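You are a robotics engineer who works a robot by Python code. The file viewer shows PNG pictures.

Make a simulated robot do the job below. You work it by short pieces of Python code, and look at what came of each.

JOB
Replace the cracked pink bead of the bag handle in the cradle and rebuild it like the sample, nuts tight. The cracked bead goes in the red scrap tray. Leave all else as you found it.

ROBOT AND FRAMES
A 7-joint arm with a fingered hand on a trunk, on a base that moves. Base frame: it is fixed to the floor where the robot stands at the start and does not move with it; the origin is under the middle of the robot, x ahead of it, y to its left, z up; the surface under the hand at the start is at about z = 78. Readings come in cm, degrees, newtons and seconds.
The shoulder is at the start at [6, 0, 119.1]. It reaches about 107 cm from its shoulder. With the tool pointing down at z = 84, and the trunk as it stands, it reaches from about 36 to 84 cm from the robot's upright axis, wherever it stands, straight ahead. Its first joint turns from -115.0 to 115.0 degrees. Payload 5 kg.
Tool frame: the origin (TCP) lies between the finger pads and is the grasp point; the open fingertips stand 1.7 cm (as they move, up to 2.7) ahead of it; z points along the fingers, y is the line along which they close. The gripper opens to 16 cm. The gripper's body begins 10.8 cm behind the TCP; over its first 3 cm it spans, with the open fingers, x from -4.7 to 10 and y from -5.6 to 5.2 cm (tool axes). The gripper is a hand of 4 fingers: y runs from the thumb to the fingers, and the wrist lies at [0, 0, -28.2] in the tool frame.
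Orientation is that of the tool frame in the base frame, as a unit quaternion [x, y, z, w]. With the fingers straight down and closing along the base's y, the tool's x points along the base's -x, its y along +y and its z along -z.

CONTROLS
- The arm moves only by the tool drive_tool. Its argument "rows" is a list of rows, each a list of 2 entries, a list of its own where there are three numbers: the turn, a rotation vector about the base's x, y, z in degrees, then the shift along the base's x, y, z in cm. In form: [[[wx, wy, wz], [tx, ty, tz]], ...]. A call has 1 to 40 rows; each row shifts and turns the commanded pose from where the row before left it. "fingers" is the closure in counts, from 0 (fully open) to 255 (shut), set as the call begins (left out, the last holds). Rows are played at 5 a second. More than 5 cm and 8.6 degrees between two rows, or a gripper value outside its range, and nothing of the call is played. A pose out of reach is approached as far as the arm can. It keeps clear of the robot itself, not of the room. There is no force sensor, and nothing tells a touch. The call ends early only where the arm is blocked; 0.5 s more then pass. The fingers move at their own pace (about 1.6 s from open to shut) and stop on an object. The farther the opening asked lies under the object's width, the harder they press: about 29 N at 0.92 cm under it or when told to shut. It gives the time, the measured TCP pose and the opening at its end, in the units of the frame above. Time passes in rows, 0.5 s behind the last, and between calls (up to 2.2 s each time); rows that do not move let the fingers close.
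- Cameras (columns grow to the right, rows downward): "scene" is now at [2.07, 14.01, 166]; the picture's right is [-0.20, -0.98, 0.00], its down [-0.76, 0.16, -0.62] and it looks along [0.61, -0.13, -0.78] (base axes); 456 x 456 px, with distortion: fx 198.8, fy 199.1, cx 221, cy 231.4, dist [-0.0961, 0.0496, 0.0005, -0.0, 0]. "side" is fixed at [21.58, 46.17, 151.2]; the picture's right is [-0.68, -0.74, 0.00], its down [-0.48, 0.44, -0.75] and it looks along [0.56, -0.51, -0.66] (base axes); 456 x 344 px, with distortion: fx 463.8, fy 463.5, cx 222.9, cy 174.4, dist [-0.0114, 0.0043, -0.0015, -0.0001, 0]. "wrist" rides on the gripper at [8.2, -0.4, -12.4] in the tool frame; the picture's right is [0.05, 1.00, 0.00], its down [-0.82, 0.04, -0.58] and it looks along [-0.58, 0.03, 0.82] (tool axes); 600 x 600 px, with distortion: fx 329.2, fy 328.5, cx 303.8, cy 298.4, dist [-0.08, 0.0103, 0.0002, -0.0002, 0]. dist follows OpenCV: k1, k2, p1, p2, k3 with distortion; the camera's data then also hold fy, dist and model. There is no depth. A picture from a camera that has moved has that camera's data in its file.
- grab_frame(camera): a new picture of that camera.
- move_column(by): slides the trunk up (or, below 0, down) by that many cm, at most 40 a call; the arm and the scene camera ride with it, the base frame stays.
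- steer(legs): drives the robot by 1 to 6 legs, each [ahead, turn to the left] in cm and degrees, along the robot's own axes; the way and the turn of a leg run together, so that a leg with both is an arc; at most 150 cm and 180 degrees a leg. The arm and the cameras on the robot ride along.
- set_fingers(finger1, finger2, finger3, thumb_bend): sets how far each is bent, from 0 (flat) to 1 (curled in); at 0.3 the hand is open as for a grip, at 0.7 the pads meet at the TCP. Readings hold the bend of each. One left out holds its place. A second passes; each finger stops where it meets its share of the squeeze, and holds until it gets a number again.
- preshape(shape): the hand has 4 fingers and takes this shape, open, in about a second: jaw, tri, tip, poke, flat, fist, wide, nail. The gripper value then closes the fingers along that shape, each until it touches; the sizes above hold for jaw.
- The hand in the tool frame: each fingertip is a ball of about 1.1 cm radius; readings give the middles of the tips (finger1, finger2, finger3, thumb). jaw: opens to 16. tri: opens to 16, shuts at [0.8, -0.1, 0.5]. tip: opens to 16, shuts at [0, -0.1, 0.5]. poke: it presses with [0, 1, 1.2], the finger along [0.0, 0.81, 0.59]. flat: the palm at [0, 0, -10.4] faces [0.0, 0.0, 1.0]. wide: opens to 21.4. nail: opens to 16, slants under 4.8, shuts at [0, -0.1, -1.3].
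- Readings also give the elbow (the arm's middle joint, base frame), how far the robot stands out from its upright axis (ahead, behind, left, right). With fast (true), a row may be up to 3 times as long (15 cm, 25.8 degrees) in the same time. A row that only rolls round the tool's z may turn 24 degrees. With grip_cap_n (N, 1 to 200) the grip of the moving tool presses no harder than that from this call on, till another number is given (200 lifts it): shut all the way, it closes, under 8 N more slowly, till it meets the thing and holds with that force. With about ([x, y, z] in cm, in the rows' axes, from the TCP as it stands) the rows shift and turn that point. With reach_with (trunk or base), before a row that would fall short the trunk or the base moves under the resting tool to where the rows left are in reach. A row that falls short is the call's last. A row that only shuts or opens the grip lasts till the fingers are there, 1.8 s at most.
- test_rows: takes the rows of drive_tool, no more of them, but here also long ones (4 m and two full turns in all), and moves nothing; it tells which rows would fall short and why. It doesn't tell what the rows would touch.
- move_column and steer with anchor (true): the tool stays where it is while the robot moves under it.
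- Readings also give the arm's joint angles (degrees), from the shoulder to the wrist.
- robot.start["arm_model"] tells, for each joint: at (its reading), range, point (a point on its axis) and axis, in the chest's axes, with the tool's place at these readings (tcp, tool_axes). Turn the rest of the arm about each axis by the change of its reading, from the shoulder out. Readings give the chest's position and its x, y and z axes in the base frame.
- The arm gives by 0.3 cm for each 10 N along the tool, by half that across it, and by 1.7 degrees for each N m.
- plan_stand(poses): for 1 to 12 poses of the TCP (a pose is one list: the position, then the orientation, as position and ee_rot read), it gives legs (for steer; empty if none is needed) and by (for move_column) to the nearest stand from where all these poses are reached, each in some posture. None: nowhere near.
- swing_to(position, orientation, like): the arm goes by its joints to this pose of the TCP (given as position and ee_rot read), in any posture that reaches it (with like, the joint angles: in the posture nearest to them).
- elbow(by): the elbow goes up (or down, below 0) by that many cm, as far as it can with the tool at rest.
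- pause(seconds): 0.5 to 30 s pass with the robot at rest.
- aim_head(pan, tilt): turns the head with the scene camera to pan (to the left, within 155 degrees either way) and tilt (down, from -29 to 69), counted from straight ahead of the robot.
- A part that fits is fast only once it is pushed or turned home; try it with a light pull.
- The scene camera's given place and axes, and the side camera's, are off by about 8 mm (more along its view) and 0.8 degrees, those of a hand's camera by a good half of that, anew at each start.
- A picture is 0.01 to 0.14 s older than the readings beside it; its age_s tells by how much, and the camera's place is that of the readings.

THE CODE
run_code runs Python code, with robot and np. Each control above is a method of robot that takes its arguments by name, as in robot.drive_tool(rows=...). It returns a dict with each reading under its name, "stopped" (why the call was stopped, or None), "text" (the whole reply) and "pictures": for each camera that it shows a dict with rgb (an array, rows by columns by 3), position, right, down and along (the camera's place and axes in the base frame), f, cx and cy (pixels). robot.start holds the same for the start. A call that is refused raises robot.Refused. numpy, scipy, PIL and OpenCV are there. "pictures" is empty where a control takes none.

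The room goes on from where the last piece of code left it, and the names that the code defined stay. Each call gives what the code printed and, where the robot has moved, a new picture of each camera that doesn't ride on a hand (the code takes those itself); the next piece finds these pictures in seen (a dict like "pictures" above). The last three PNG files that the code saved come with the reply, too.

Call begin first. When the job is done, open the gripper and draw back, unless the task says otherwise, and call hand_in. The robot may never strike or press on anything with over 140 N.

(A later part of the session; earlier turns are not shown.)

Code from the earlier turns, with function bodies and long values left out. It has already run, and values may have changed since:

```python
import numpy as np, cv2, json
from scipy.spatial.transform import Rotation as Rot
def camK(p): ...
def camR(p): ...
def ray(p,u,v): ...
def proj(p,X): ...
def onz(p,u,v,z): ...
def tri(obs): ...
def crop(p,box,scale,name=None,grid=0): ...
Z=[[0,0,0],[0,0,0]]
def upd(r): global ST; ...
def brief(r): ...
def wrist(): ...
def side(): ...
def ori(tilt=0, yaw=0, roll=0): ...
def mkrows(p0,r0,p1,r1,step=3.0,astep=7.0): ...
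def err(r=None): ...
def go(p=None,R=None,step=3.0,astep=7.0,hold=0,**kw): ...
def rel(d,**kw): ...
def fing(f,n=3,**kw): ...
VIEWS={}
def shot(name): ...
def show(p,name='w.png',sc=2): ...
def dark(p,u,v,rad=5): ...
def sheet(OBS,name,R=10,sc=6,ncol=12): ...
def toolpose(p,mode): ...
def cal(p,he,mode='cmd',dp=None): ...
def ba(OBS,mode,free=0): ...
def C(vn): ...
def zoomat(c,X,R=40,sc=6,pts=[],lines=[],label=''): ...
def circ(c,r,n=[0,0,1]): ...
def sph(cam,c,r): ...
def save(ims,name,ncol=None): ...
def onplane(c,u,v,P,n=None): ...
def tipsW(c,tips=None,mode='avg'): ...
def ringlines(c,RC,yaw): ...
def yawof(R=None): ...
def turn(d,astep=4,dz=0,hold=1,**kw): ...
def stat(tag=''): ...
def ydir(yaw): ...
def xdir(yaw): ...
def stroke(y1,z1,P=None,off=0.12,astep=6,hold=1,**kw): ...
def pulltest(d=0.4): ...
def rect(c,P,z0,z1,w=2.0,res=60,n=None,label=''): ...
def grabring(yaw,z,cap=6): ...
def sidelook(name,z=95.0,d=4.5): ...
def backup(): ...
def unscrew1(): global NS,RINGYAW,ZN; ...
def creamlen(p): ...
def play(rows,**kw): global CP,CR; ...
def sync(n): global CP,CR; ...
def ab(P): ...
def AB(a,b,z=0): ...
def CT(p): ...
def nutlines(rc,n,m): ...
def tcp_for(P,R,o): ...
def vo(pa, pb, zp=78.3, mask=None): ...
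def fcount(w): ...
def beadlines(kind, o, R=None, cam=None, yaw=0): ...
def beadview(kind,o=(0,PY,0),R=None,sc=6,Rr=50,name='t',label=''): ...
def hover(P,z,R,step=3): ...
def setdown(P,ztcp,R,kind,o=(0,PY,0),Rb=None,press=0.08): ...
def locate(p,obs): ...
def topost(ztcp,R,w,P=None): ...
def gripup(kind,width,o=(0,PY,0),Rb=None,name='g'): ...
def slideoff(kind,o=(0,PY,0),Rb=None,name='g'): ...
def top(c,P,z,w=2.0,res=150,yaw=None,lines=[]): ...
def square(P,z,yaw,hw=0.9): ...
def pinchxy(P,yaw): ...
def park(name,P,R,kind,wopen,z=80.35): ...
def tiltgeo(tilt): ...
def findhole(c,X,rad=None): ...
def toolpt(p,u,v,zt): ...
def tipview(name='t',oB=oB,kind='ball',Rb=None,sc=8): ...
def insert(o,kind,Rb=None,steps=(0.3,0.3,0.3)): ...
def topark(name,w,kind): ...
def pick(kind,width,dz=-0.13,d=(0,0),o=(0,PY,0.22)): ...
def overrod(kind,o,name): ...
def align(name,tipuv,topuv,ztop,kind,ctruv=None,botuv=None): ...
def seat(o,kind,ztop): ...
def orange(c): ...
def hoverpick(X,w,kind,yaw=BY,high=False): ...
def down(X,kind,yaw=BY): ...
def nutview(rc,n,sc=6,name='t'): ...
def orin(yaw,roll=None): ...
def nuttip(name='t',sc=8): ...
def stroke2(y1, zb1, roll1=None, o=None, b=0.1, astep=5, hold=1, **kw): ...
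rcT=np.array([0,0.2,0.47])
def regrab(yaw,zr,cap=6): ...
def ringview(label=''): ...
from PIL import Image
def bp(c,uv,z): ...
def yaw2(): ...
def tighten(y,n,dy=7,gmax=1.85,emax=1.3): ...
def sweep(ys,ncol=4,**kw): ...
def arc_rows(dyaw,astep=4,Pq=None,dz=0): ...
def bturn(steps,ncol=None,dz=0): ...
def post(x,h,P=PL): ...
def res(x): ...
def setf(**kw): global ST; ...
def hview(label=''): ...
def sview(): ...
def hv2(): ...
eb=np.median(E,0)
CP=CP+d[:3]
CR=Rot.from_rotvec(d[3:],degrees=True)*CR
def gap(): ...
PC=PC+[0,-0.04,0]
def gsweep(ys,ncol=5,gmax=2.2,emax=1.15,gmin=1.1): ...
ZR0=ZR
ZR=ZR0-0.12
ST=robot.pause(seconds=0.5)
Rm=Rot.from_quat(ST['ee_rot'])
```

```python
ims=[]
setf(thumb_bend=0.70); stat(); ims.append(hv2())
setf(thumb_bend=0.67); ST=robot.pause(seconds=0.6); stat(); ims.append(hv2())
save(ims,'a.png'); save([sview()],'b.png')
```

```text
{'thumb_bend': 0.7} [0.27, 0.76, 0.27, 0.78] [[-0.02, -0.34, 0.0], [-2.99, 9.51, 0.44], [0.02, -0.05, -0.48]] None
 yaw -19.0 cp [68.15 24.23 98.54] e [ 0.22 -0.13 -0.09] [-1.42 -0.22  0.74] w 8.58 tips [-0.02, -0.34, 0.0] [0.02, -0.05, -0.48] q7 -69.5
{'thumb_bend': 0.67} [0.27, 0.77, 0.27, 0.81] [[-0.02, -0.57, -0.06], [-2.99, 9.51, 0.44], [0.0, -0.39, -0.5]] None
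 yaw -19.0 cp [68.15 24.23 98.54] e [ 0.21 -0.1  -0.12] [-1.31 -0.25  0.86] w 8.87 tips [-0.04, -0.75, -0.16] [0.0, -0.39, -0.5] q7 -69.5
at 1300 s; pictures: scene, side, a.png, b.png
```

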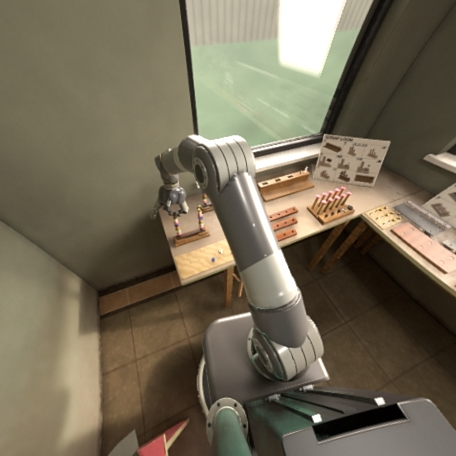

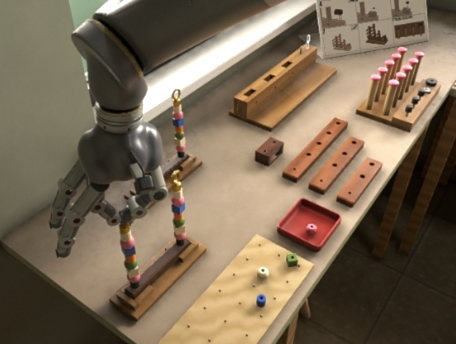

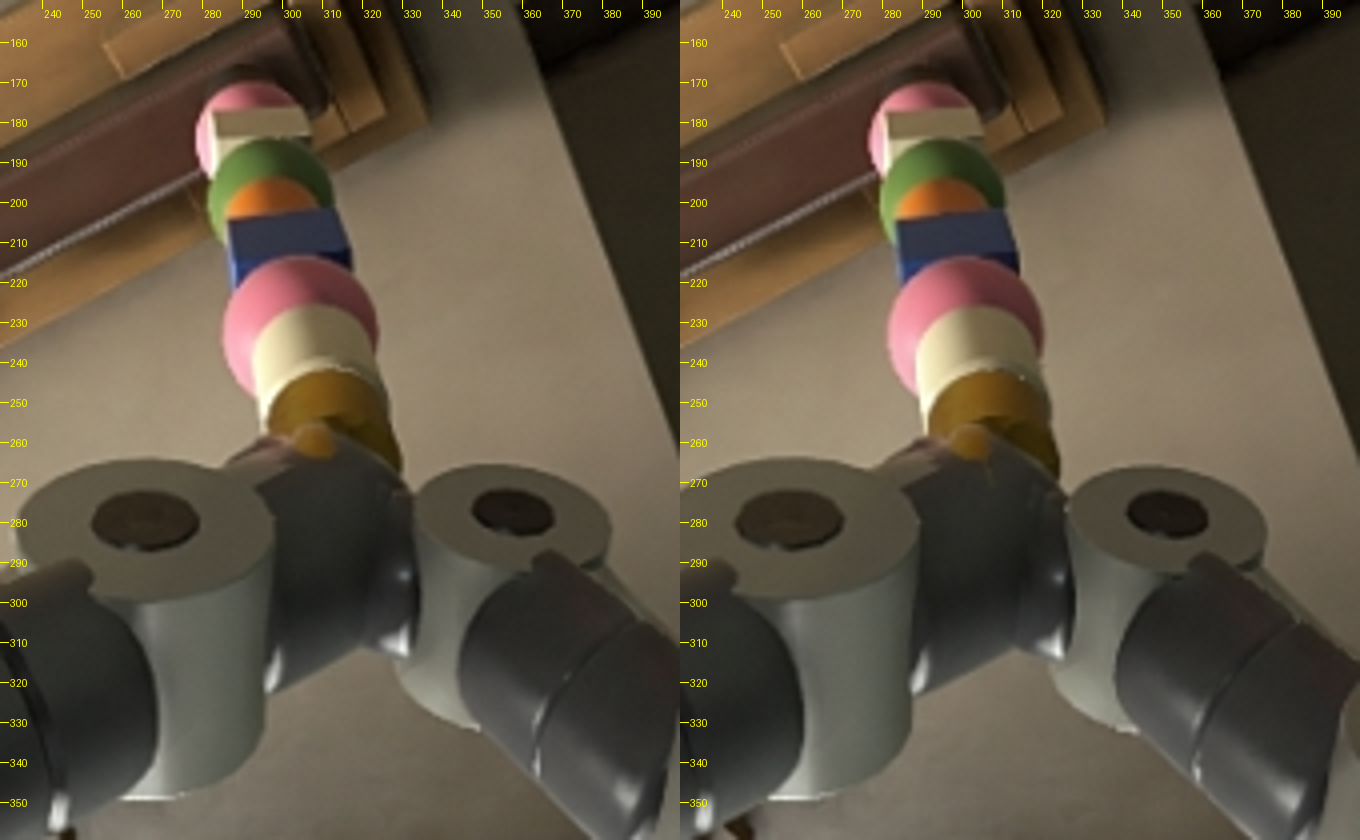

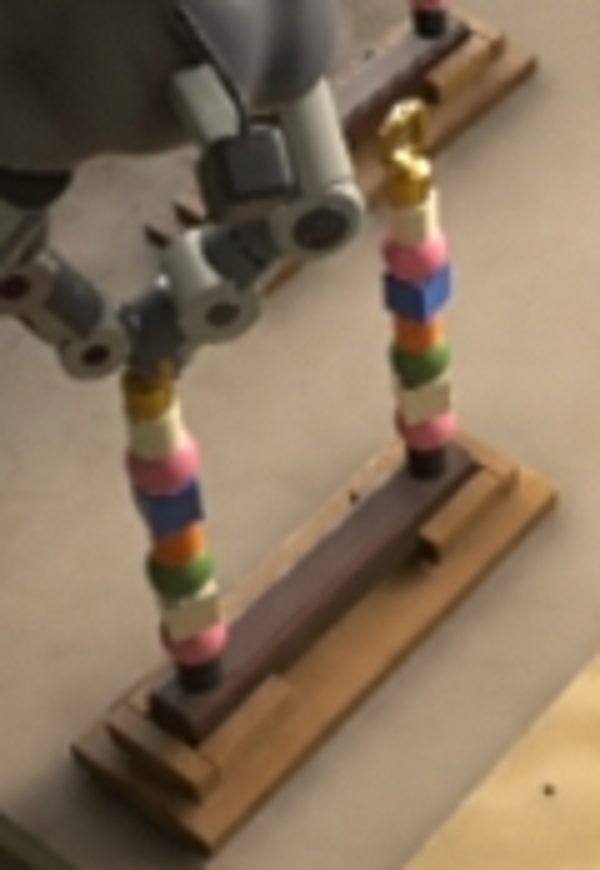

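```python
ims=[]
setf(finger2=0.72,thumb_bend=0.68); stat(); ims.append(hv2())
ST=robot.pause(seconds=0.8); stat(); print(ST['bend']); ims.append(hv2())
save(ims,'a.png'); save([sview()],'b.png')
```

```text
{'finger2': 0.72, 'thumb_bend': 0.68} [0.27, 0.77, 0.27, 0.8] [[0.0, -0.59, -0.11], [-2.99, 9.51, 0.44], [-0.03, -0.28, -0.59]] None
 yaw -19.0 cp [68.15 24.23 98.54] e [ 0.22 -0.17 -0.12] [-1.42 -0.22  0.74] w 8.76 tips [0.0, -0.59, -0.11] [-0.03, -0.28, -0.59] q7 -69.5
 yaw -19.0 cp [68.15 24.23 98.54] e [ 0.22 -0.16 -0.12] [-1.42 -0.22  0.74] w 8.76 tips [0.0, -0.59, -0.11] [-0.03, -0.28, -0.59] q7 -69.6
[0.27, 0.77, 0.27, 0.8]
at 1302 s; pictures: scene, side, a.png, b.png
```

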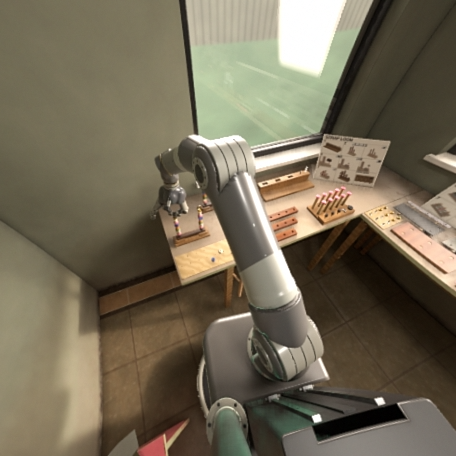

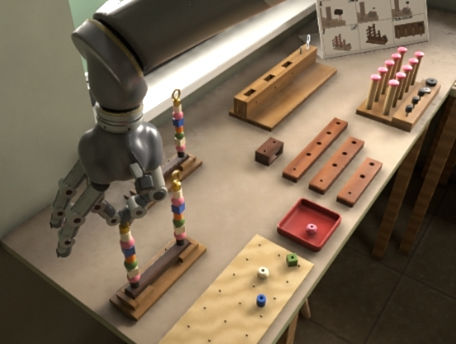

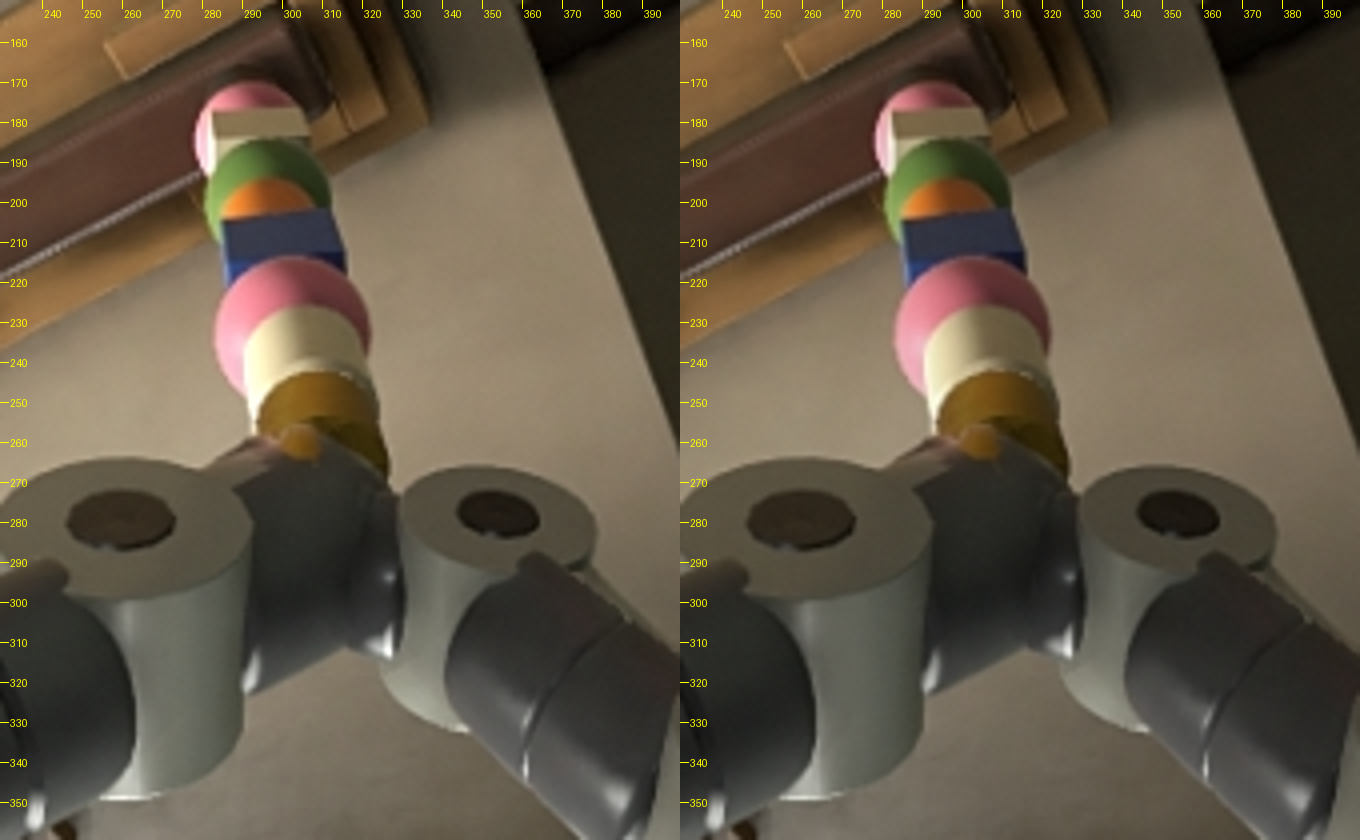

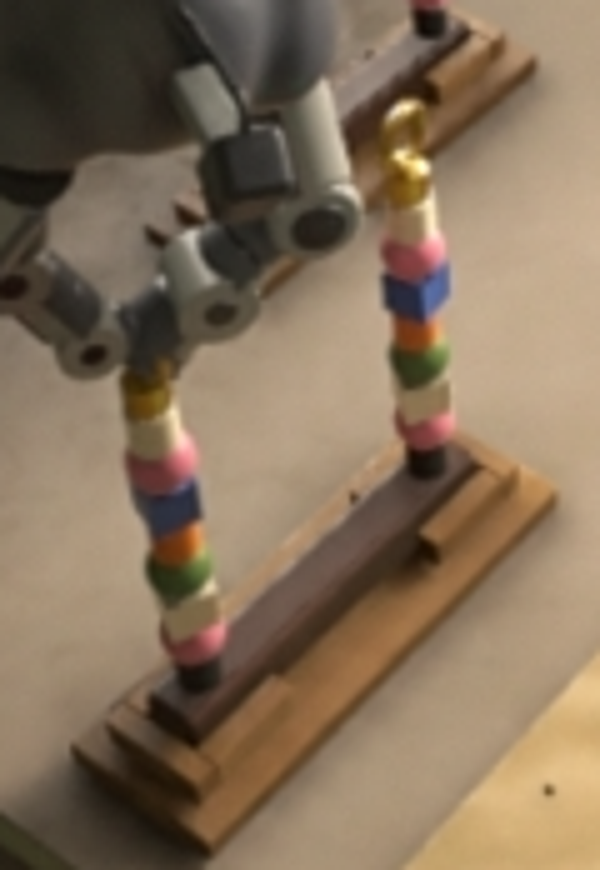

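```python
ims=[]
play([Z]*2,grip_cap_n=200); stat(); print(ST['bend']); ims.append(hv2())
if gap()<0.5:
    setf(finger2=0.69,thumb_bend=0.67); stat(); ims.append(hv2())
save(ims,'a.png'); save([sview()],'b.png')
```

```text
yaw -19.0 cp [68.15 24.23 98.54] e [ 0.11 -0.19 -0.02] [-1.42 -0.22  0.74] w 8.74 tips [0.02, -0.53, -0.07] [0.0, -0.22, -0.48] q7 -69.6
[0.27, 0.76, 0.27, 0.8]
{'finger2': 0.69, 'thumb_bend': 0.67} [0.27, 0.76, 0.27, 0.8] [[0.02, -0.53, -0.07], [-2.99, 9.51, 0.44], [0.0, -0.22, -0.48]] None
 yaw -19.0 cp [68.15 24.23 98.54] e [ 0.11 -0.19 -0.04] [-1.42 -0.22  0.74] w 8.75 tips [0.02, -0.53, -0.07] [0.0, -0.22, -0.48] q7 -69.5
at 1303 s; pictures: scene, side, a.png, b.png
```

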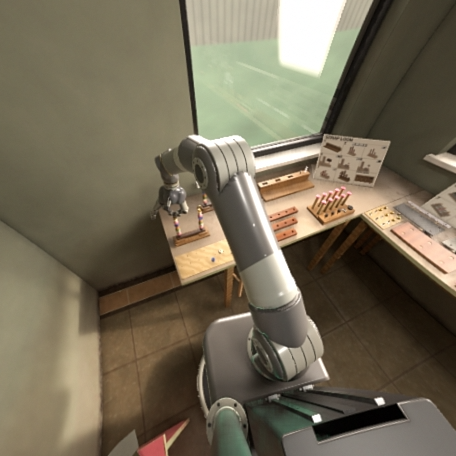

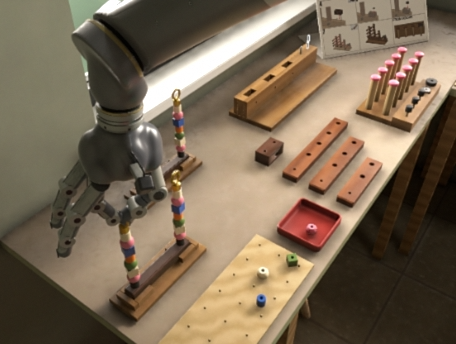

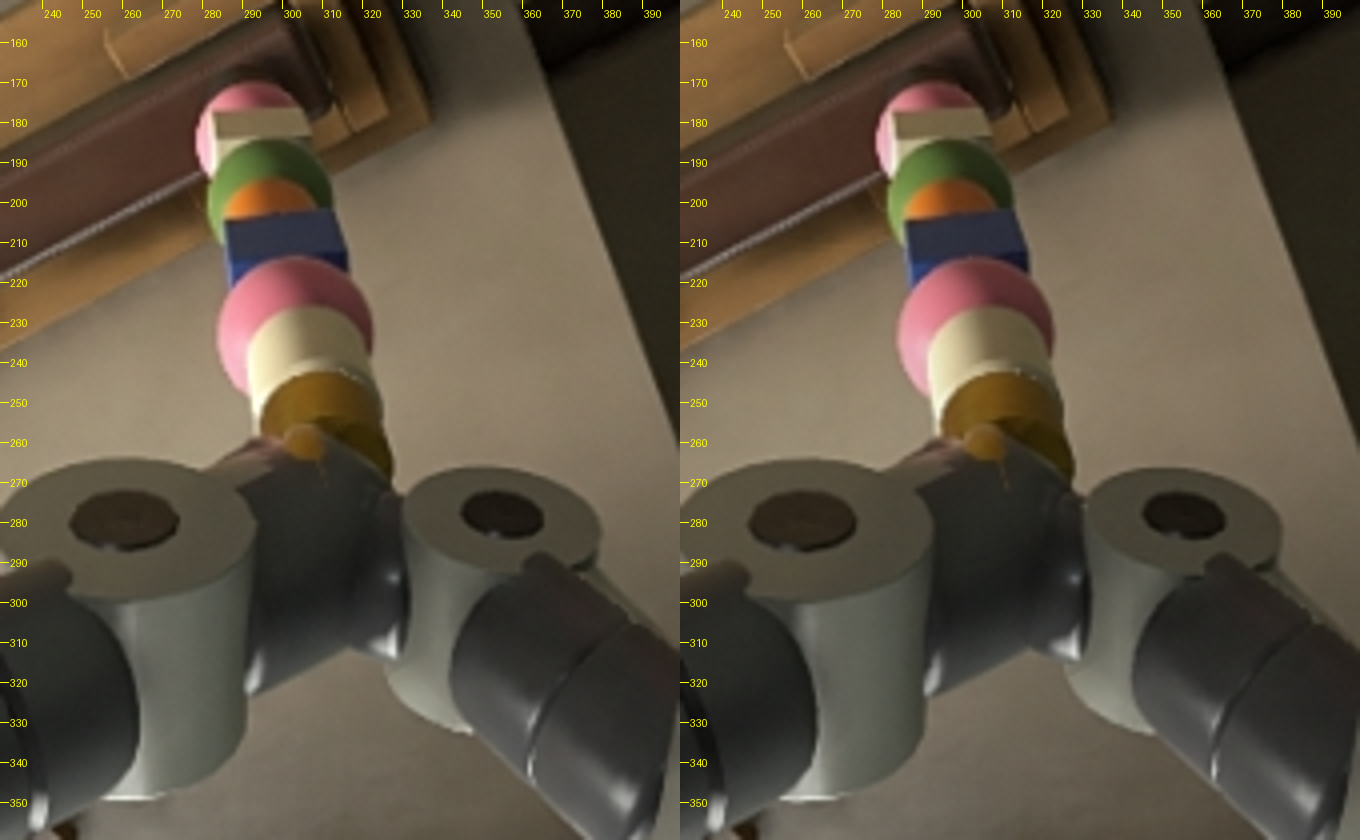

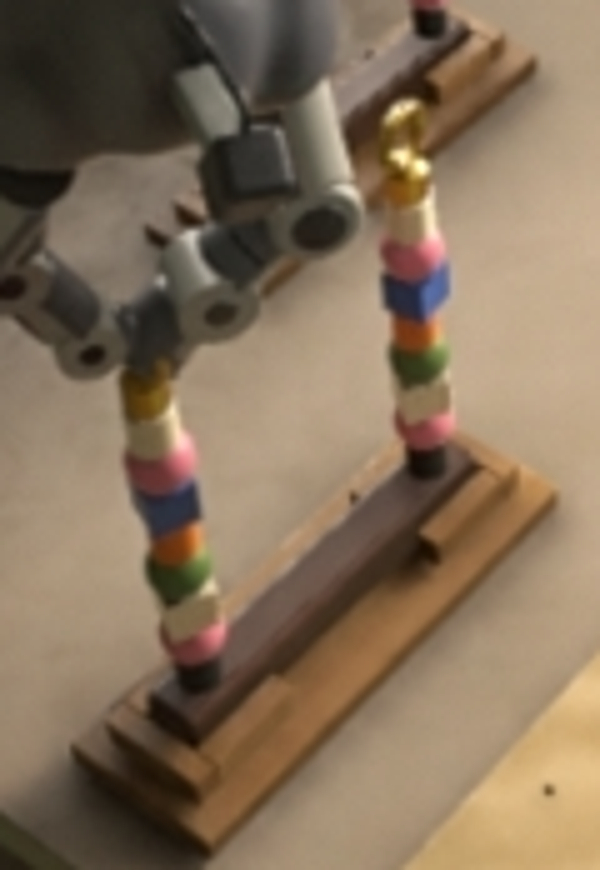

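```python
ims=[]
fing(fcount(0.6),n=3,grip_cap_n=200); stat(); print(ST['bend'],ST['shape']); ims.append(hv2())
ST=robot.pause(seconds=1.5); stat(); print(ST['bend']); ims.append(hv2())
save(ims,'a.png'); save([sview()],'b.png')
```

```text
yaw -19.0 cp [68.15 24.23 98.54] e [ 0.21 -0.62 -0.2 ] [-2.55 -0.04  0.85] w 1.05 tips [-0.05, 1.06, 0.07] [-0.01, -1.45, 0.22] q7 -69.3
[0.02, 0.71, 0.03, 0.69] tip
 yaw -19.0 cp [68.15 24.23 98.54] e [ 0.18 -0.5  -0.09] [-2.93 -0.22  0.96] w 0.75 tips [-0.09, 0.83, 0.16] [0.0, -1.54, 0.46] q7 -69.0
[0.02, 0.72, 0.03, 0.69]
at 1306 s; pictures: scene, side, a.png, b.png
```

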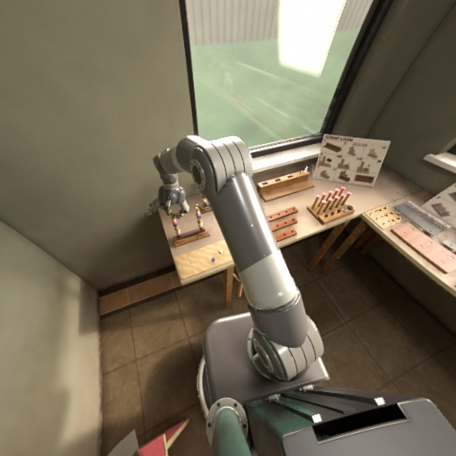

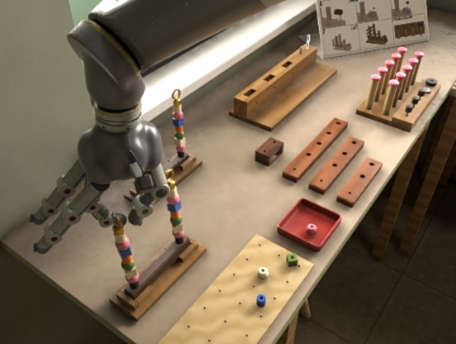

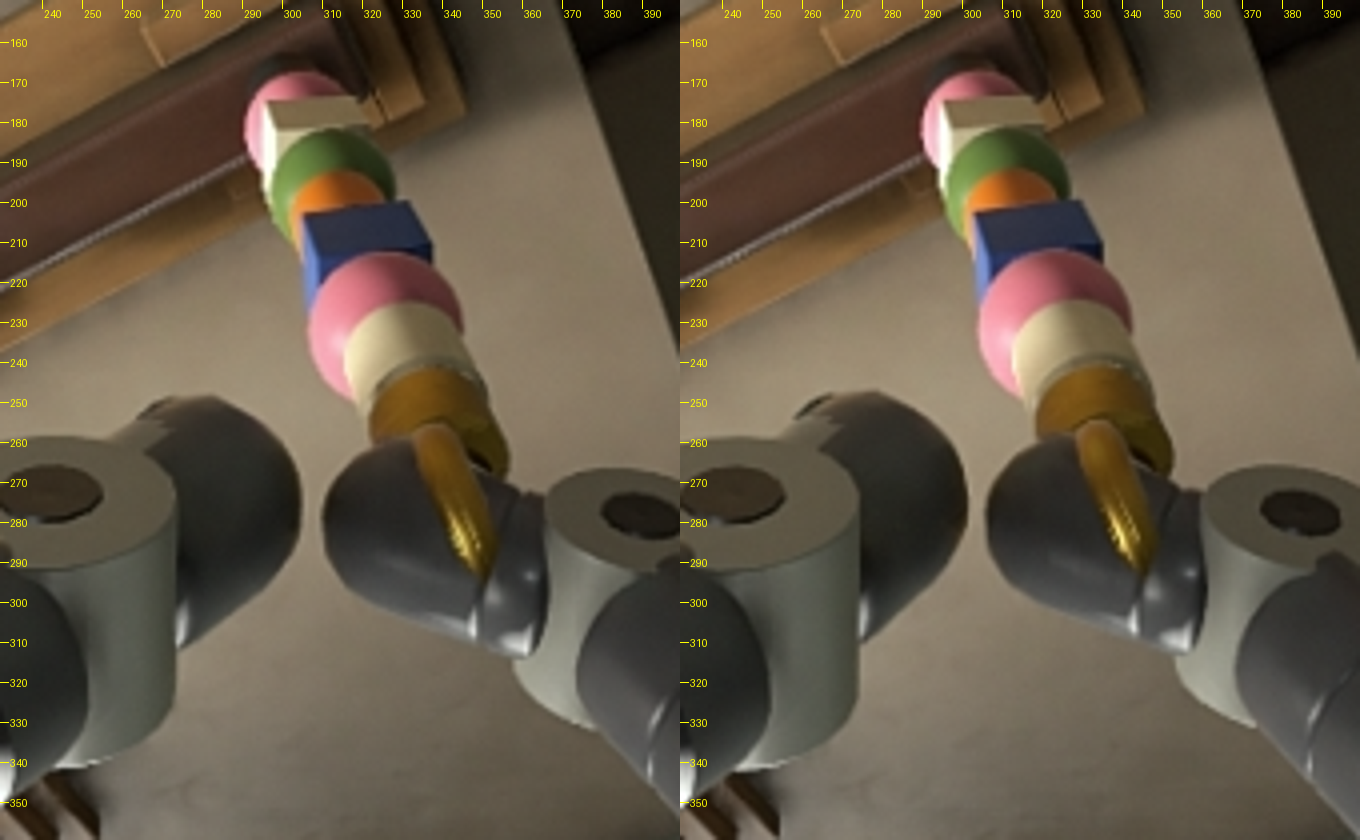

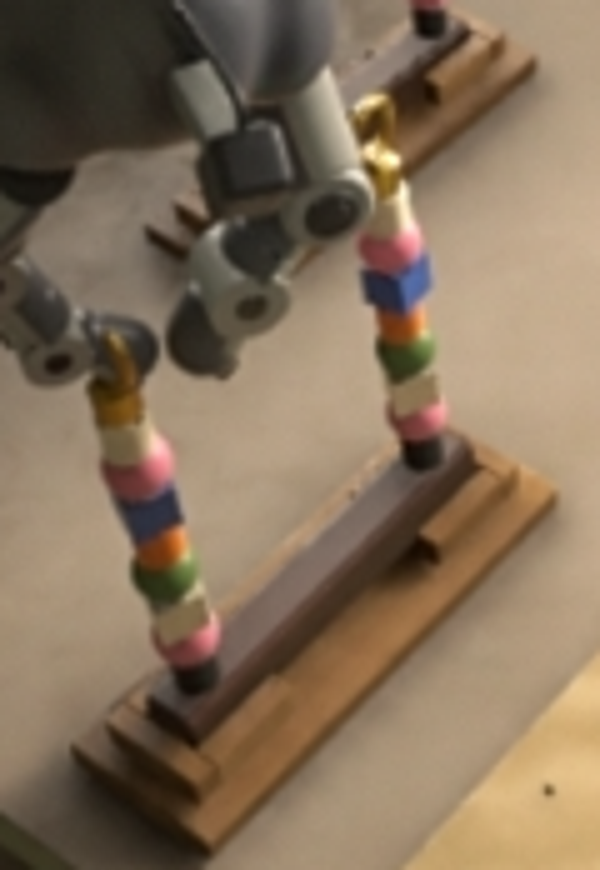

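```python
print(robot.test_rows(rows=[[[0,0,0],[0,0,0]]])['text']); print('from CP',[np.round(CP+CR.apply(t),1) for t in ST['fingertips']])
shot('u4'); ct=CT(VIEWS['u4'])
def bpx(c,uv,x):
    K=np.array([[c['f'],0,c['cx']],[0,c.get('fy',c['f']),c['cy']],[0,0,1]])
    n=cv2.undistortPoints(np.array([[uv]],float),K,np.array(c['dist'],float))[0,0]
    d=n[0]*np.array(c['right'])+n[1]*np.array(c['down'])+np.array(c['along']); p=np.array(c['position'])
    return p+d*(x-p[0])/d[0]
print('DIP',[np.round(bpx(ct,(385,277),x),2) for x in (1.1,1.3,1.5)])
print('nut top centre',np.round(bpx(ct,(336,261),0),2),'pink',np.round(bpx(ct,(323.5,230.5),0),2),'green',np.round(bpx(ct,(311.5,196),0),2),'low pink',np.round(bpx(ct,(303,180.5),0),2))
print(ST['fingertips'])
Image.fromarray(VIEWS['u4']['rgb'][100:400,100:460]).resize((1440,1200),Image.BICUBIC).save('a.png')
```

```text
every row is in reach
fingertips at the last pose, as now bent (base frame): [[69.3, 36.9, 101.8], [68.4, 25.2, 98.5], [74.9, 34.7, 101.4], [67.7, 22.9, 97.9]]
from CP [array([ 69.3,  36.8, 101.8]), array([68.5, 25. , 98.5]), array([ 74.8,  34.5, 101.4]), array([67.7, 22.9, 97.9])]
DIP [array([ 1.1 ,  3.18, -1.23]), array([ 1.3 ,  3.07, -1.56]), array([ 1.5 ,  2.97, -1.88])]
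nut top centre [0.   1.46 1.92] pink [0.   0.98 5.63] green [ 0.    0.34 11.94] low pink [ 0.   -0.34 15.98]
[[3.02, 12.55, -1.51], [-0.09, 0.83, 0.16], [-2.99, 12.13, -1.19], [0.0, -1.54, 0.46]]
at 1306 s; pictures: scene, side, a.png
```

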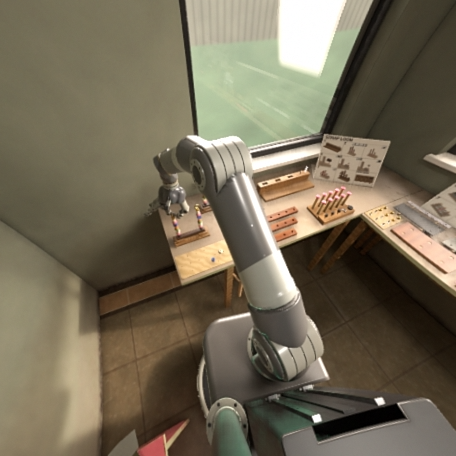

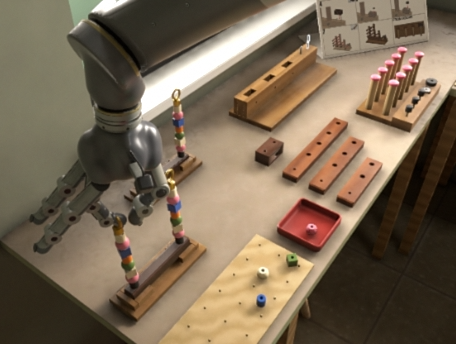

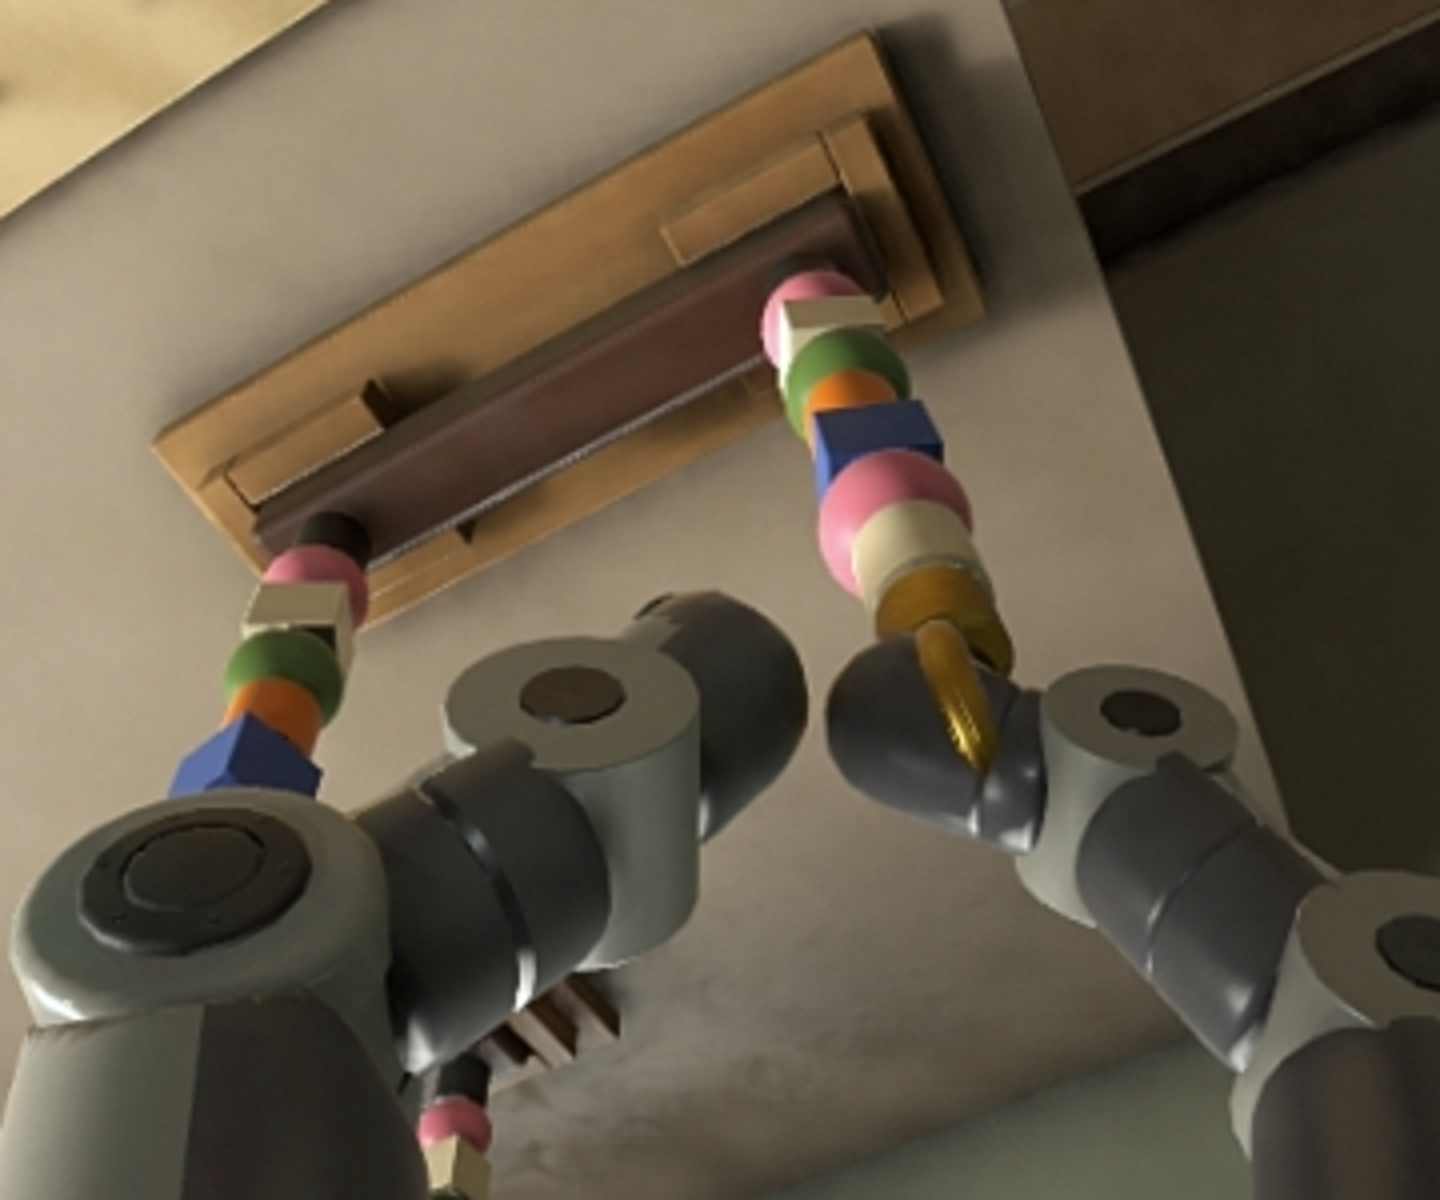

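```python
oR=np.array([0,1.6,0.2]); Wt=np.array([PC[0],PC[1]+0.05,98.2])
print(CP+CR.apply(oR),Wt)
def pivot(W1,yaw1,roll1,n=6,o=None,hold=1):
    o=oR if o is None else o
    W0=CP+CR.apply(o); R0_=CR; R1=orin(yaw1,roll1); dr=(R1*R0_.inv()).as_rotvec(); rows=[]; p=CP.copy(); R=CR
    for i in range(1,n+1):
        s=i/n; Rn=Rot.from_rotvec(dr*s)*R0_; q=W0+(np.array(W1)-W0)*s-Rn.apply(o)
        rows.append([(Rn*R.inv()).as_rotvec(degrees=True).tolist(),(q-p).tolist()]); p=q; R=Rn
    play(rows+[Z]*hold); e=err(); print('yaw',yaw1,'roll',roll1,'e',np.round(e[0],2),np.round(e[1],2),ST['fingertips'][1],ST['bend'])
def hv3():
    shot('t'); return np.array(crop(VIEWS['t'],(230,130,410,348),4,grid=20))[:870]
pivot(Wt+0.5*(CP+CR.apply(oR)-Wt),-16,-4,n=4); a=hv3()
pivot(Wt,-13,0,n=4); b=hv3()
save([a,b],'a.png'); save([sview()],'b.png')
```

```text
[68.68 25.76 98.56] [68.21 24.44 98.2 ]
yaw -16 roll -4 e [ 0.23 -0.4   0.05] [-2.2  -0.3   0.57] [0.04, 1.34, 0.37] [0.02, 0.7, 0.03, 0.69]
yaw -13 roll 0 e [ 0.06 -0.16  0.19] [-1.87 -0.24  0.25] [0.02, 1.49, 0.68] [0.02, 0.68, 0.03, 0.69]
at 1309 s; pictures: scene, side, a.png, b.png
```

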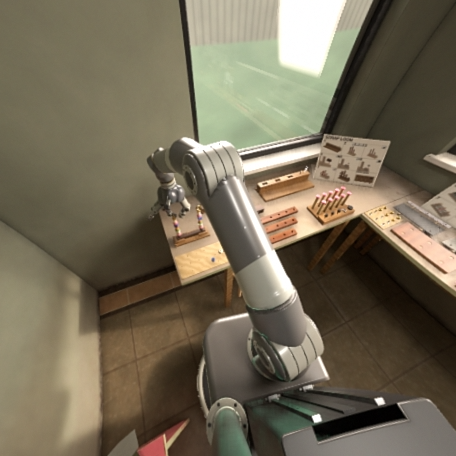

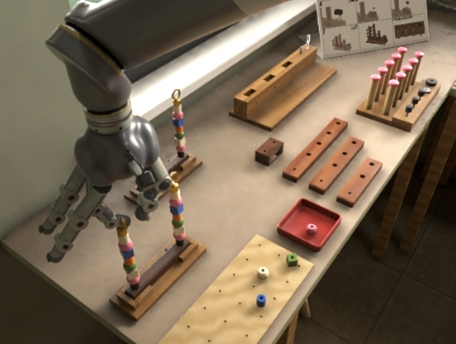

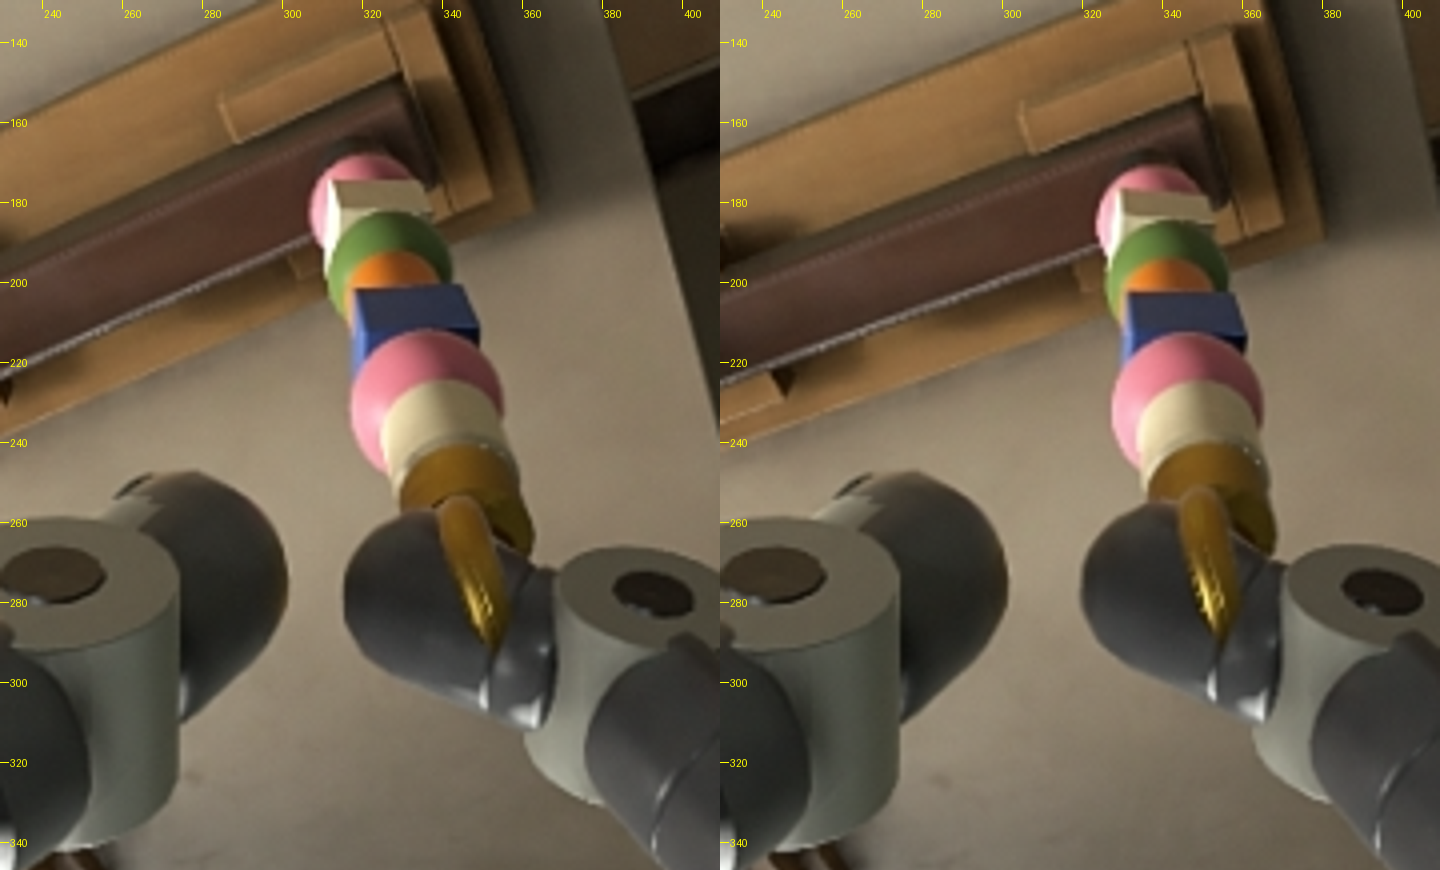

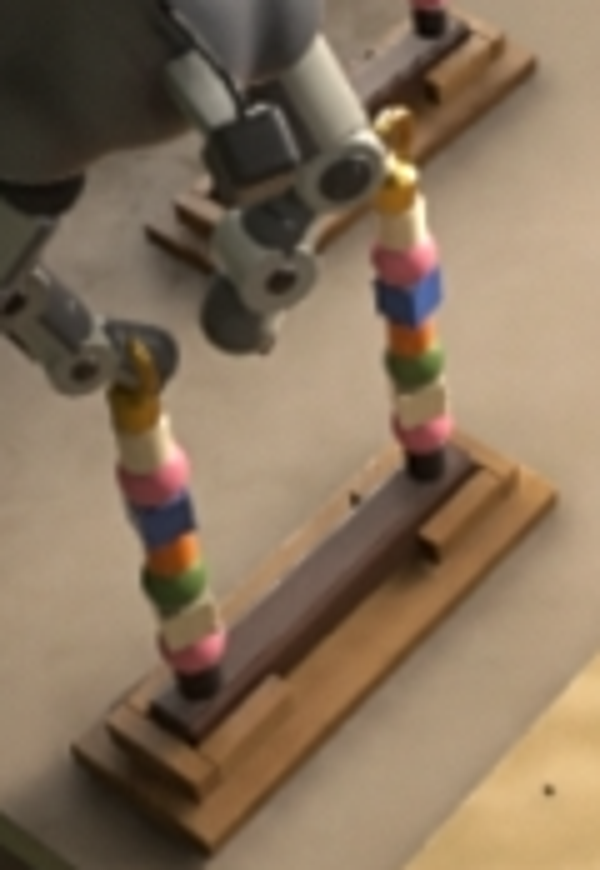

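```python
def ringw():
    t=np.array(ST['fingertips'][1]); o=np.array([0,t[1]+0.65,t[2]-0.15]); Rm=Rot.from_quat(ST['ee_rot'])
    return o,np.array(ST['position'])-eb[:3]+Rm.apply(o)
oR=np.array([0,2.05,0.45]); print(ringw(),CP+CR.apply(oR))
Wt=np.array([PC[0],PC[1]+0.15,98.1])
ims=[]
for yw,rl in ((-10,7),(-8,14)):
    pivot(Wt,yw,rl,n=4); print(ringw()); ims.append(hv3())
save(ims,'a.png'); save([sview()],'b.png')
```

```text
(array([0.  , 2.14, 0.53]), array([68.35, 24.7 , 97.94])) [68.32 24.88 97.95]
yaw -10 roll 7 e [ 0.08 -0.18  0.15] [-1.19 -0.28 -0.09] [0.07, 1.83, 0.8] [0.02, 0.66, 0.03, 0.69]
(array([0.  , 2.48, 0.65]), array([68.33, 24.65, 97.9 ]))
yaw -8 roll 14 e [0.06 0.07 0.15] [-0.19 -0.38  0.08] [0.07, 1.83, 0.8] [0.02, 0.66, 0.03, 0.69]
(array([0.  , 2.48, 0.65]), array([68.29, 24.89, 97.89]))
at 1312 s; pictures: scene, side, a.png, b.png
```

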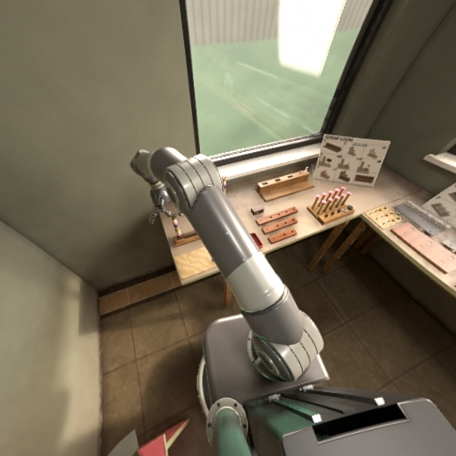

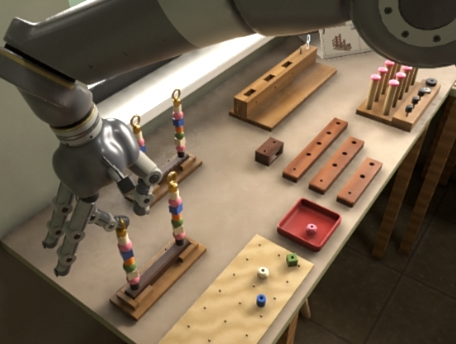

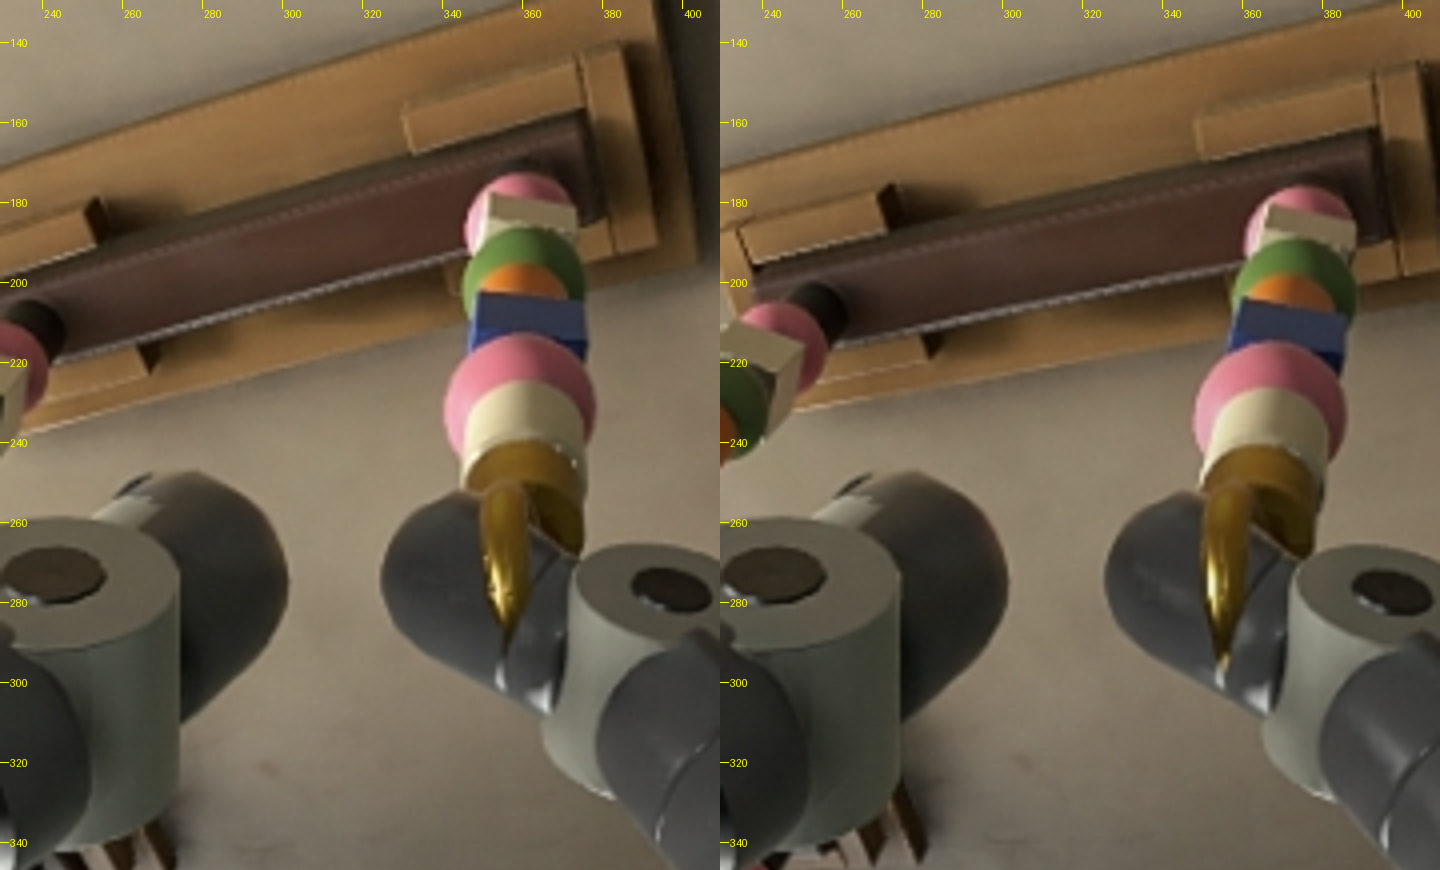

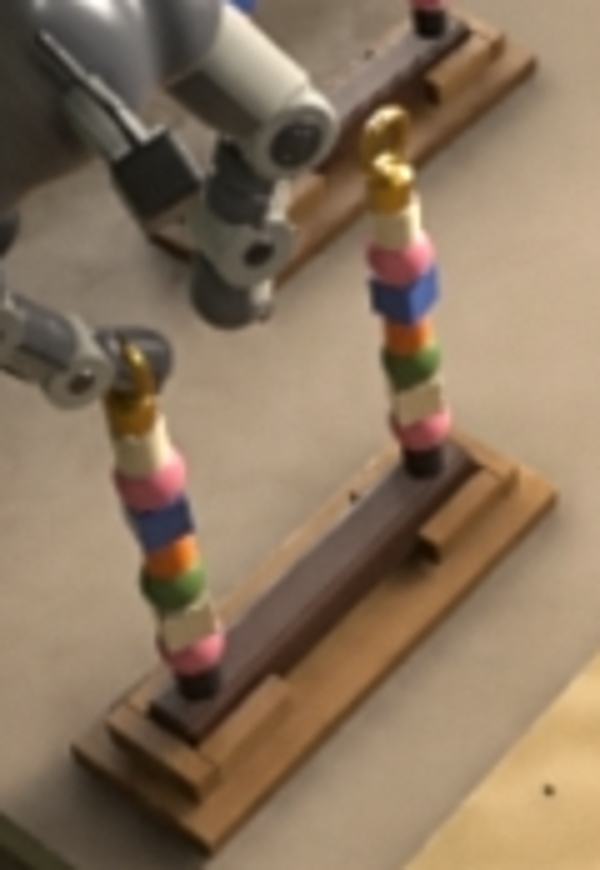

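```python
oR=np.array([0,2.45,0.55]); print(CP+CR.apply(oR))
Wt=np.array([PC[0],24.62,98.0])
ims=[]
for yw,rl in ((-8,20),(-8,26)):
    pivot(Wt,yw,rl,n=4); print(ringw()); ims.append(hv3())
    if np.abs(err()[1]).max()>2: break
save(ims,'a.png'); save([sview()],'b.png'); print(ST['joint angles'],ST['elbow'])
```

```text
[68.26 24.9  97.9 ]
yaw -8 roll 20 e [0.03 0.11 0.02] [-0.22 -0.08  0.21] [0.09, 1.59, 0.73] [0.02, 0.67, 0.03, 0.69]
(array([0.  , 2.24, 0.58]), array([68.17, 24.43, 98.01]))
yaw -8 roll 26 e [ 0.17  0.1  -0.11] [-0.07  0.04 -0.01] [0.07, 1.41, 0.62] [0.02, 0.69, 0.03, 0.69]
(array([0.  , 2.06, 0.47]), array([68.3 , 24.32, 98.08]))
[-32.0, 58.2, -7.1, 54.4, -46.0, 100.5, -81.8] [35.58, 18.13, 136.22]
at 1315 s; pictures: scene, side, a.png, b.png
```

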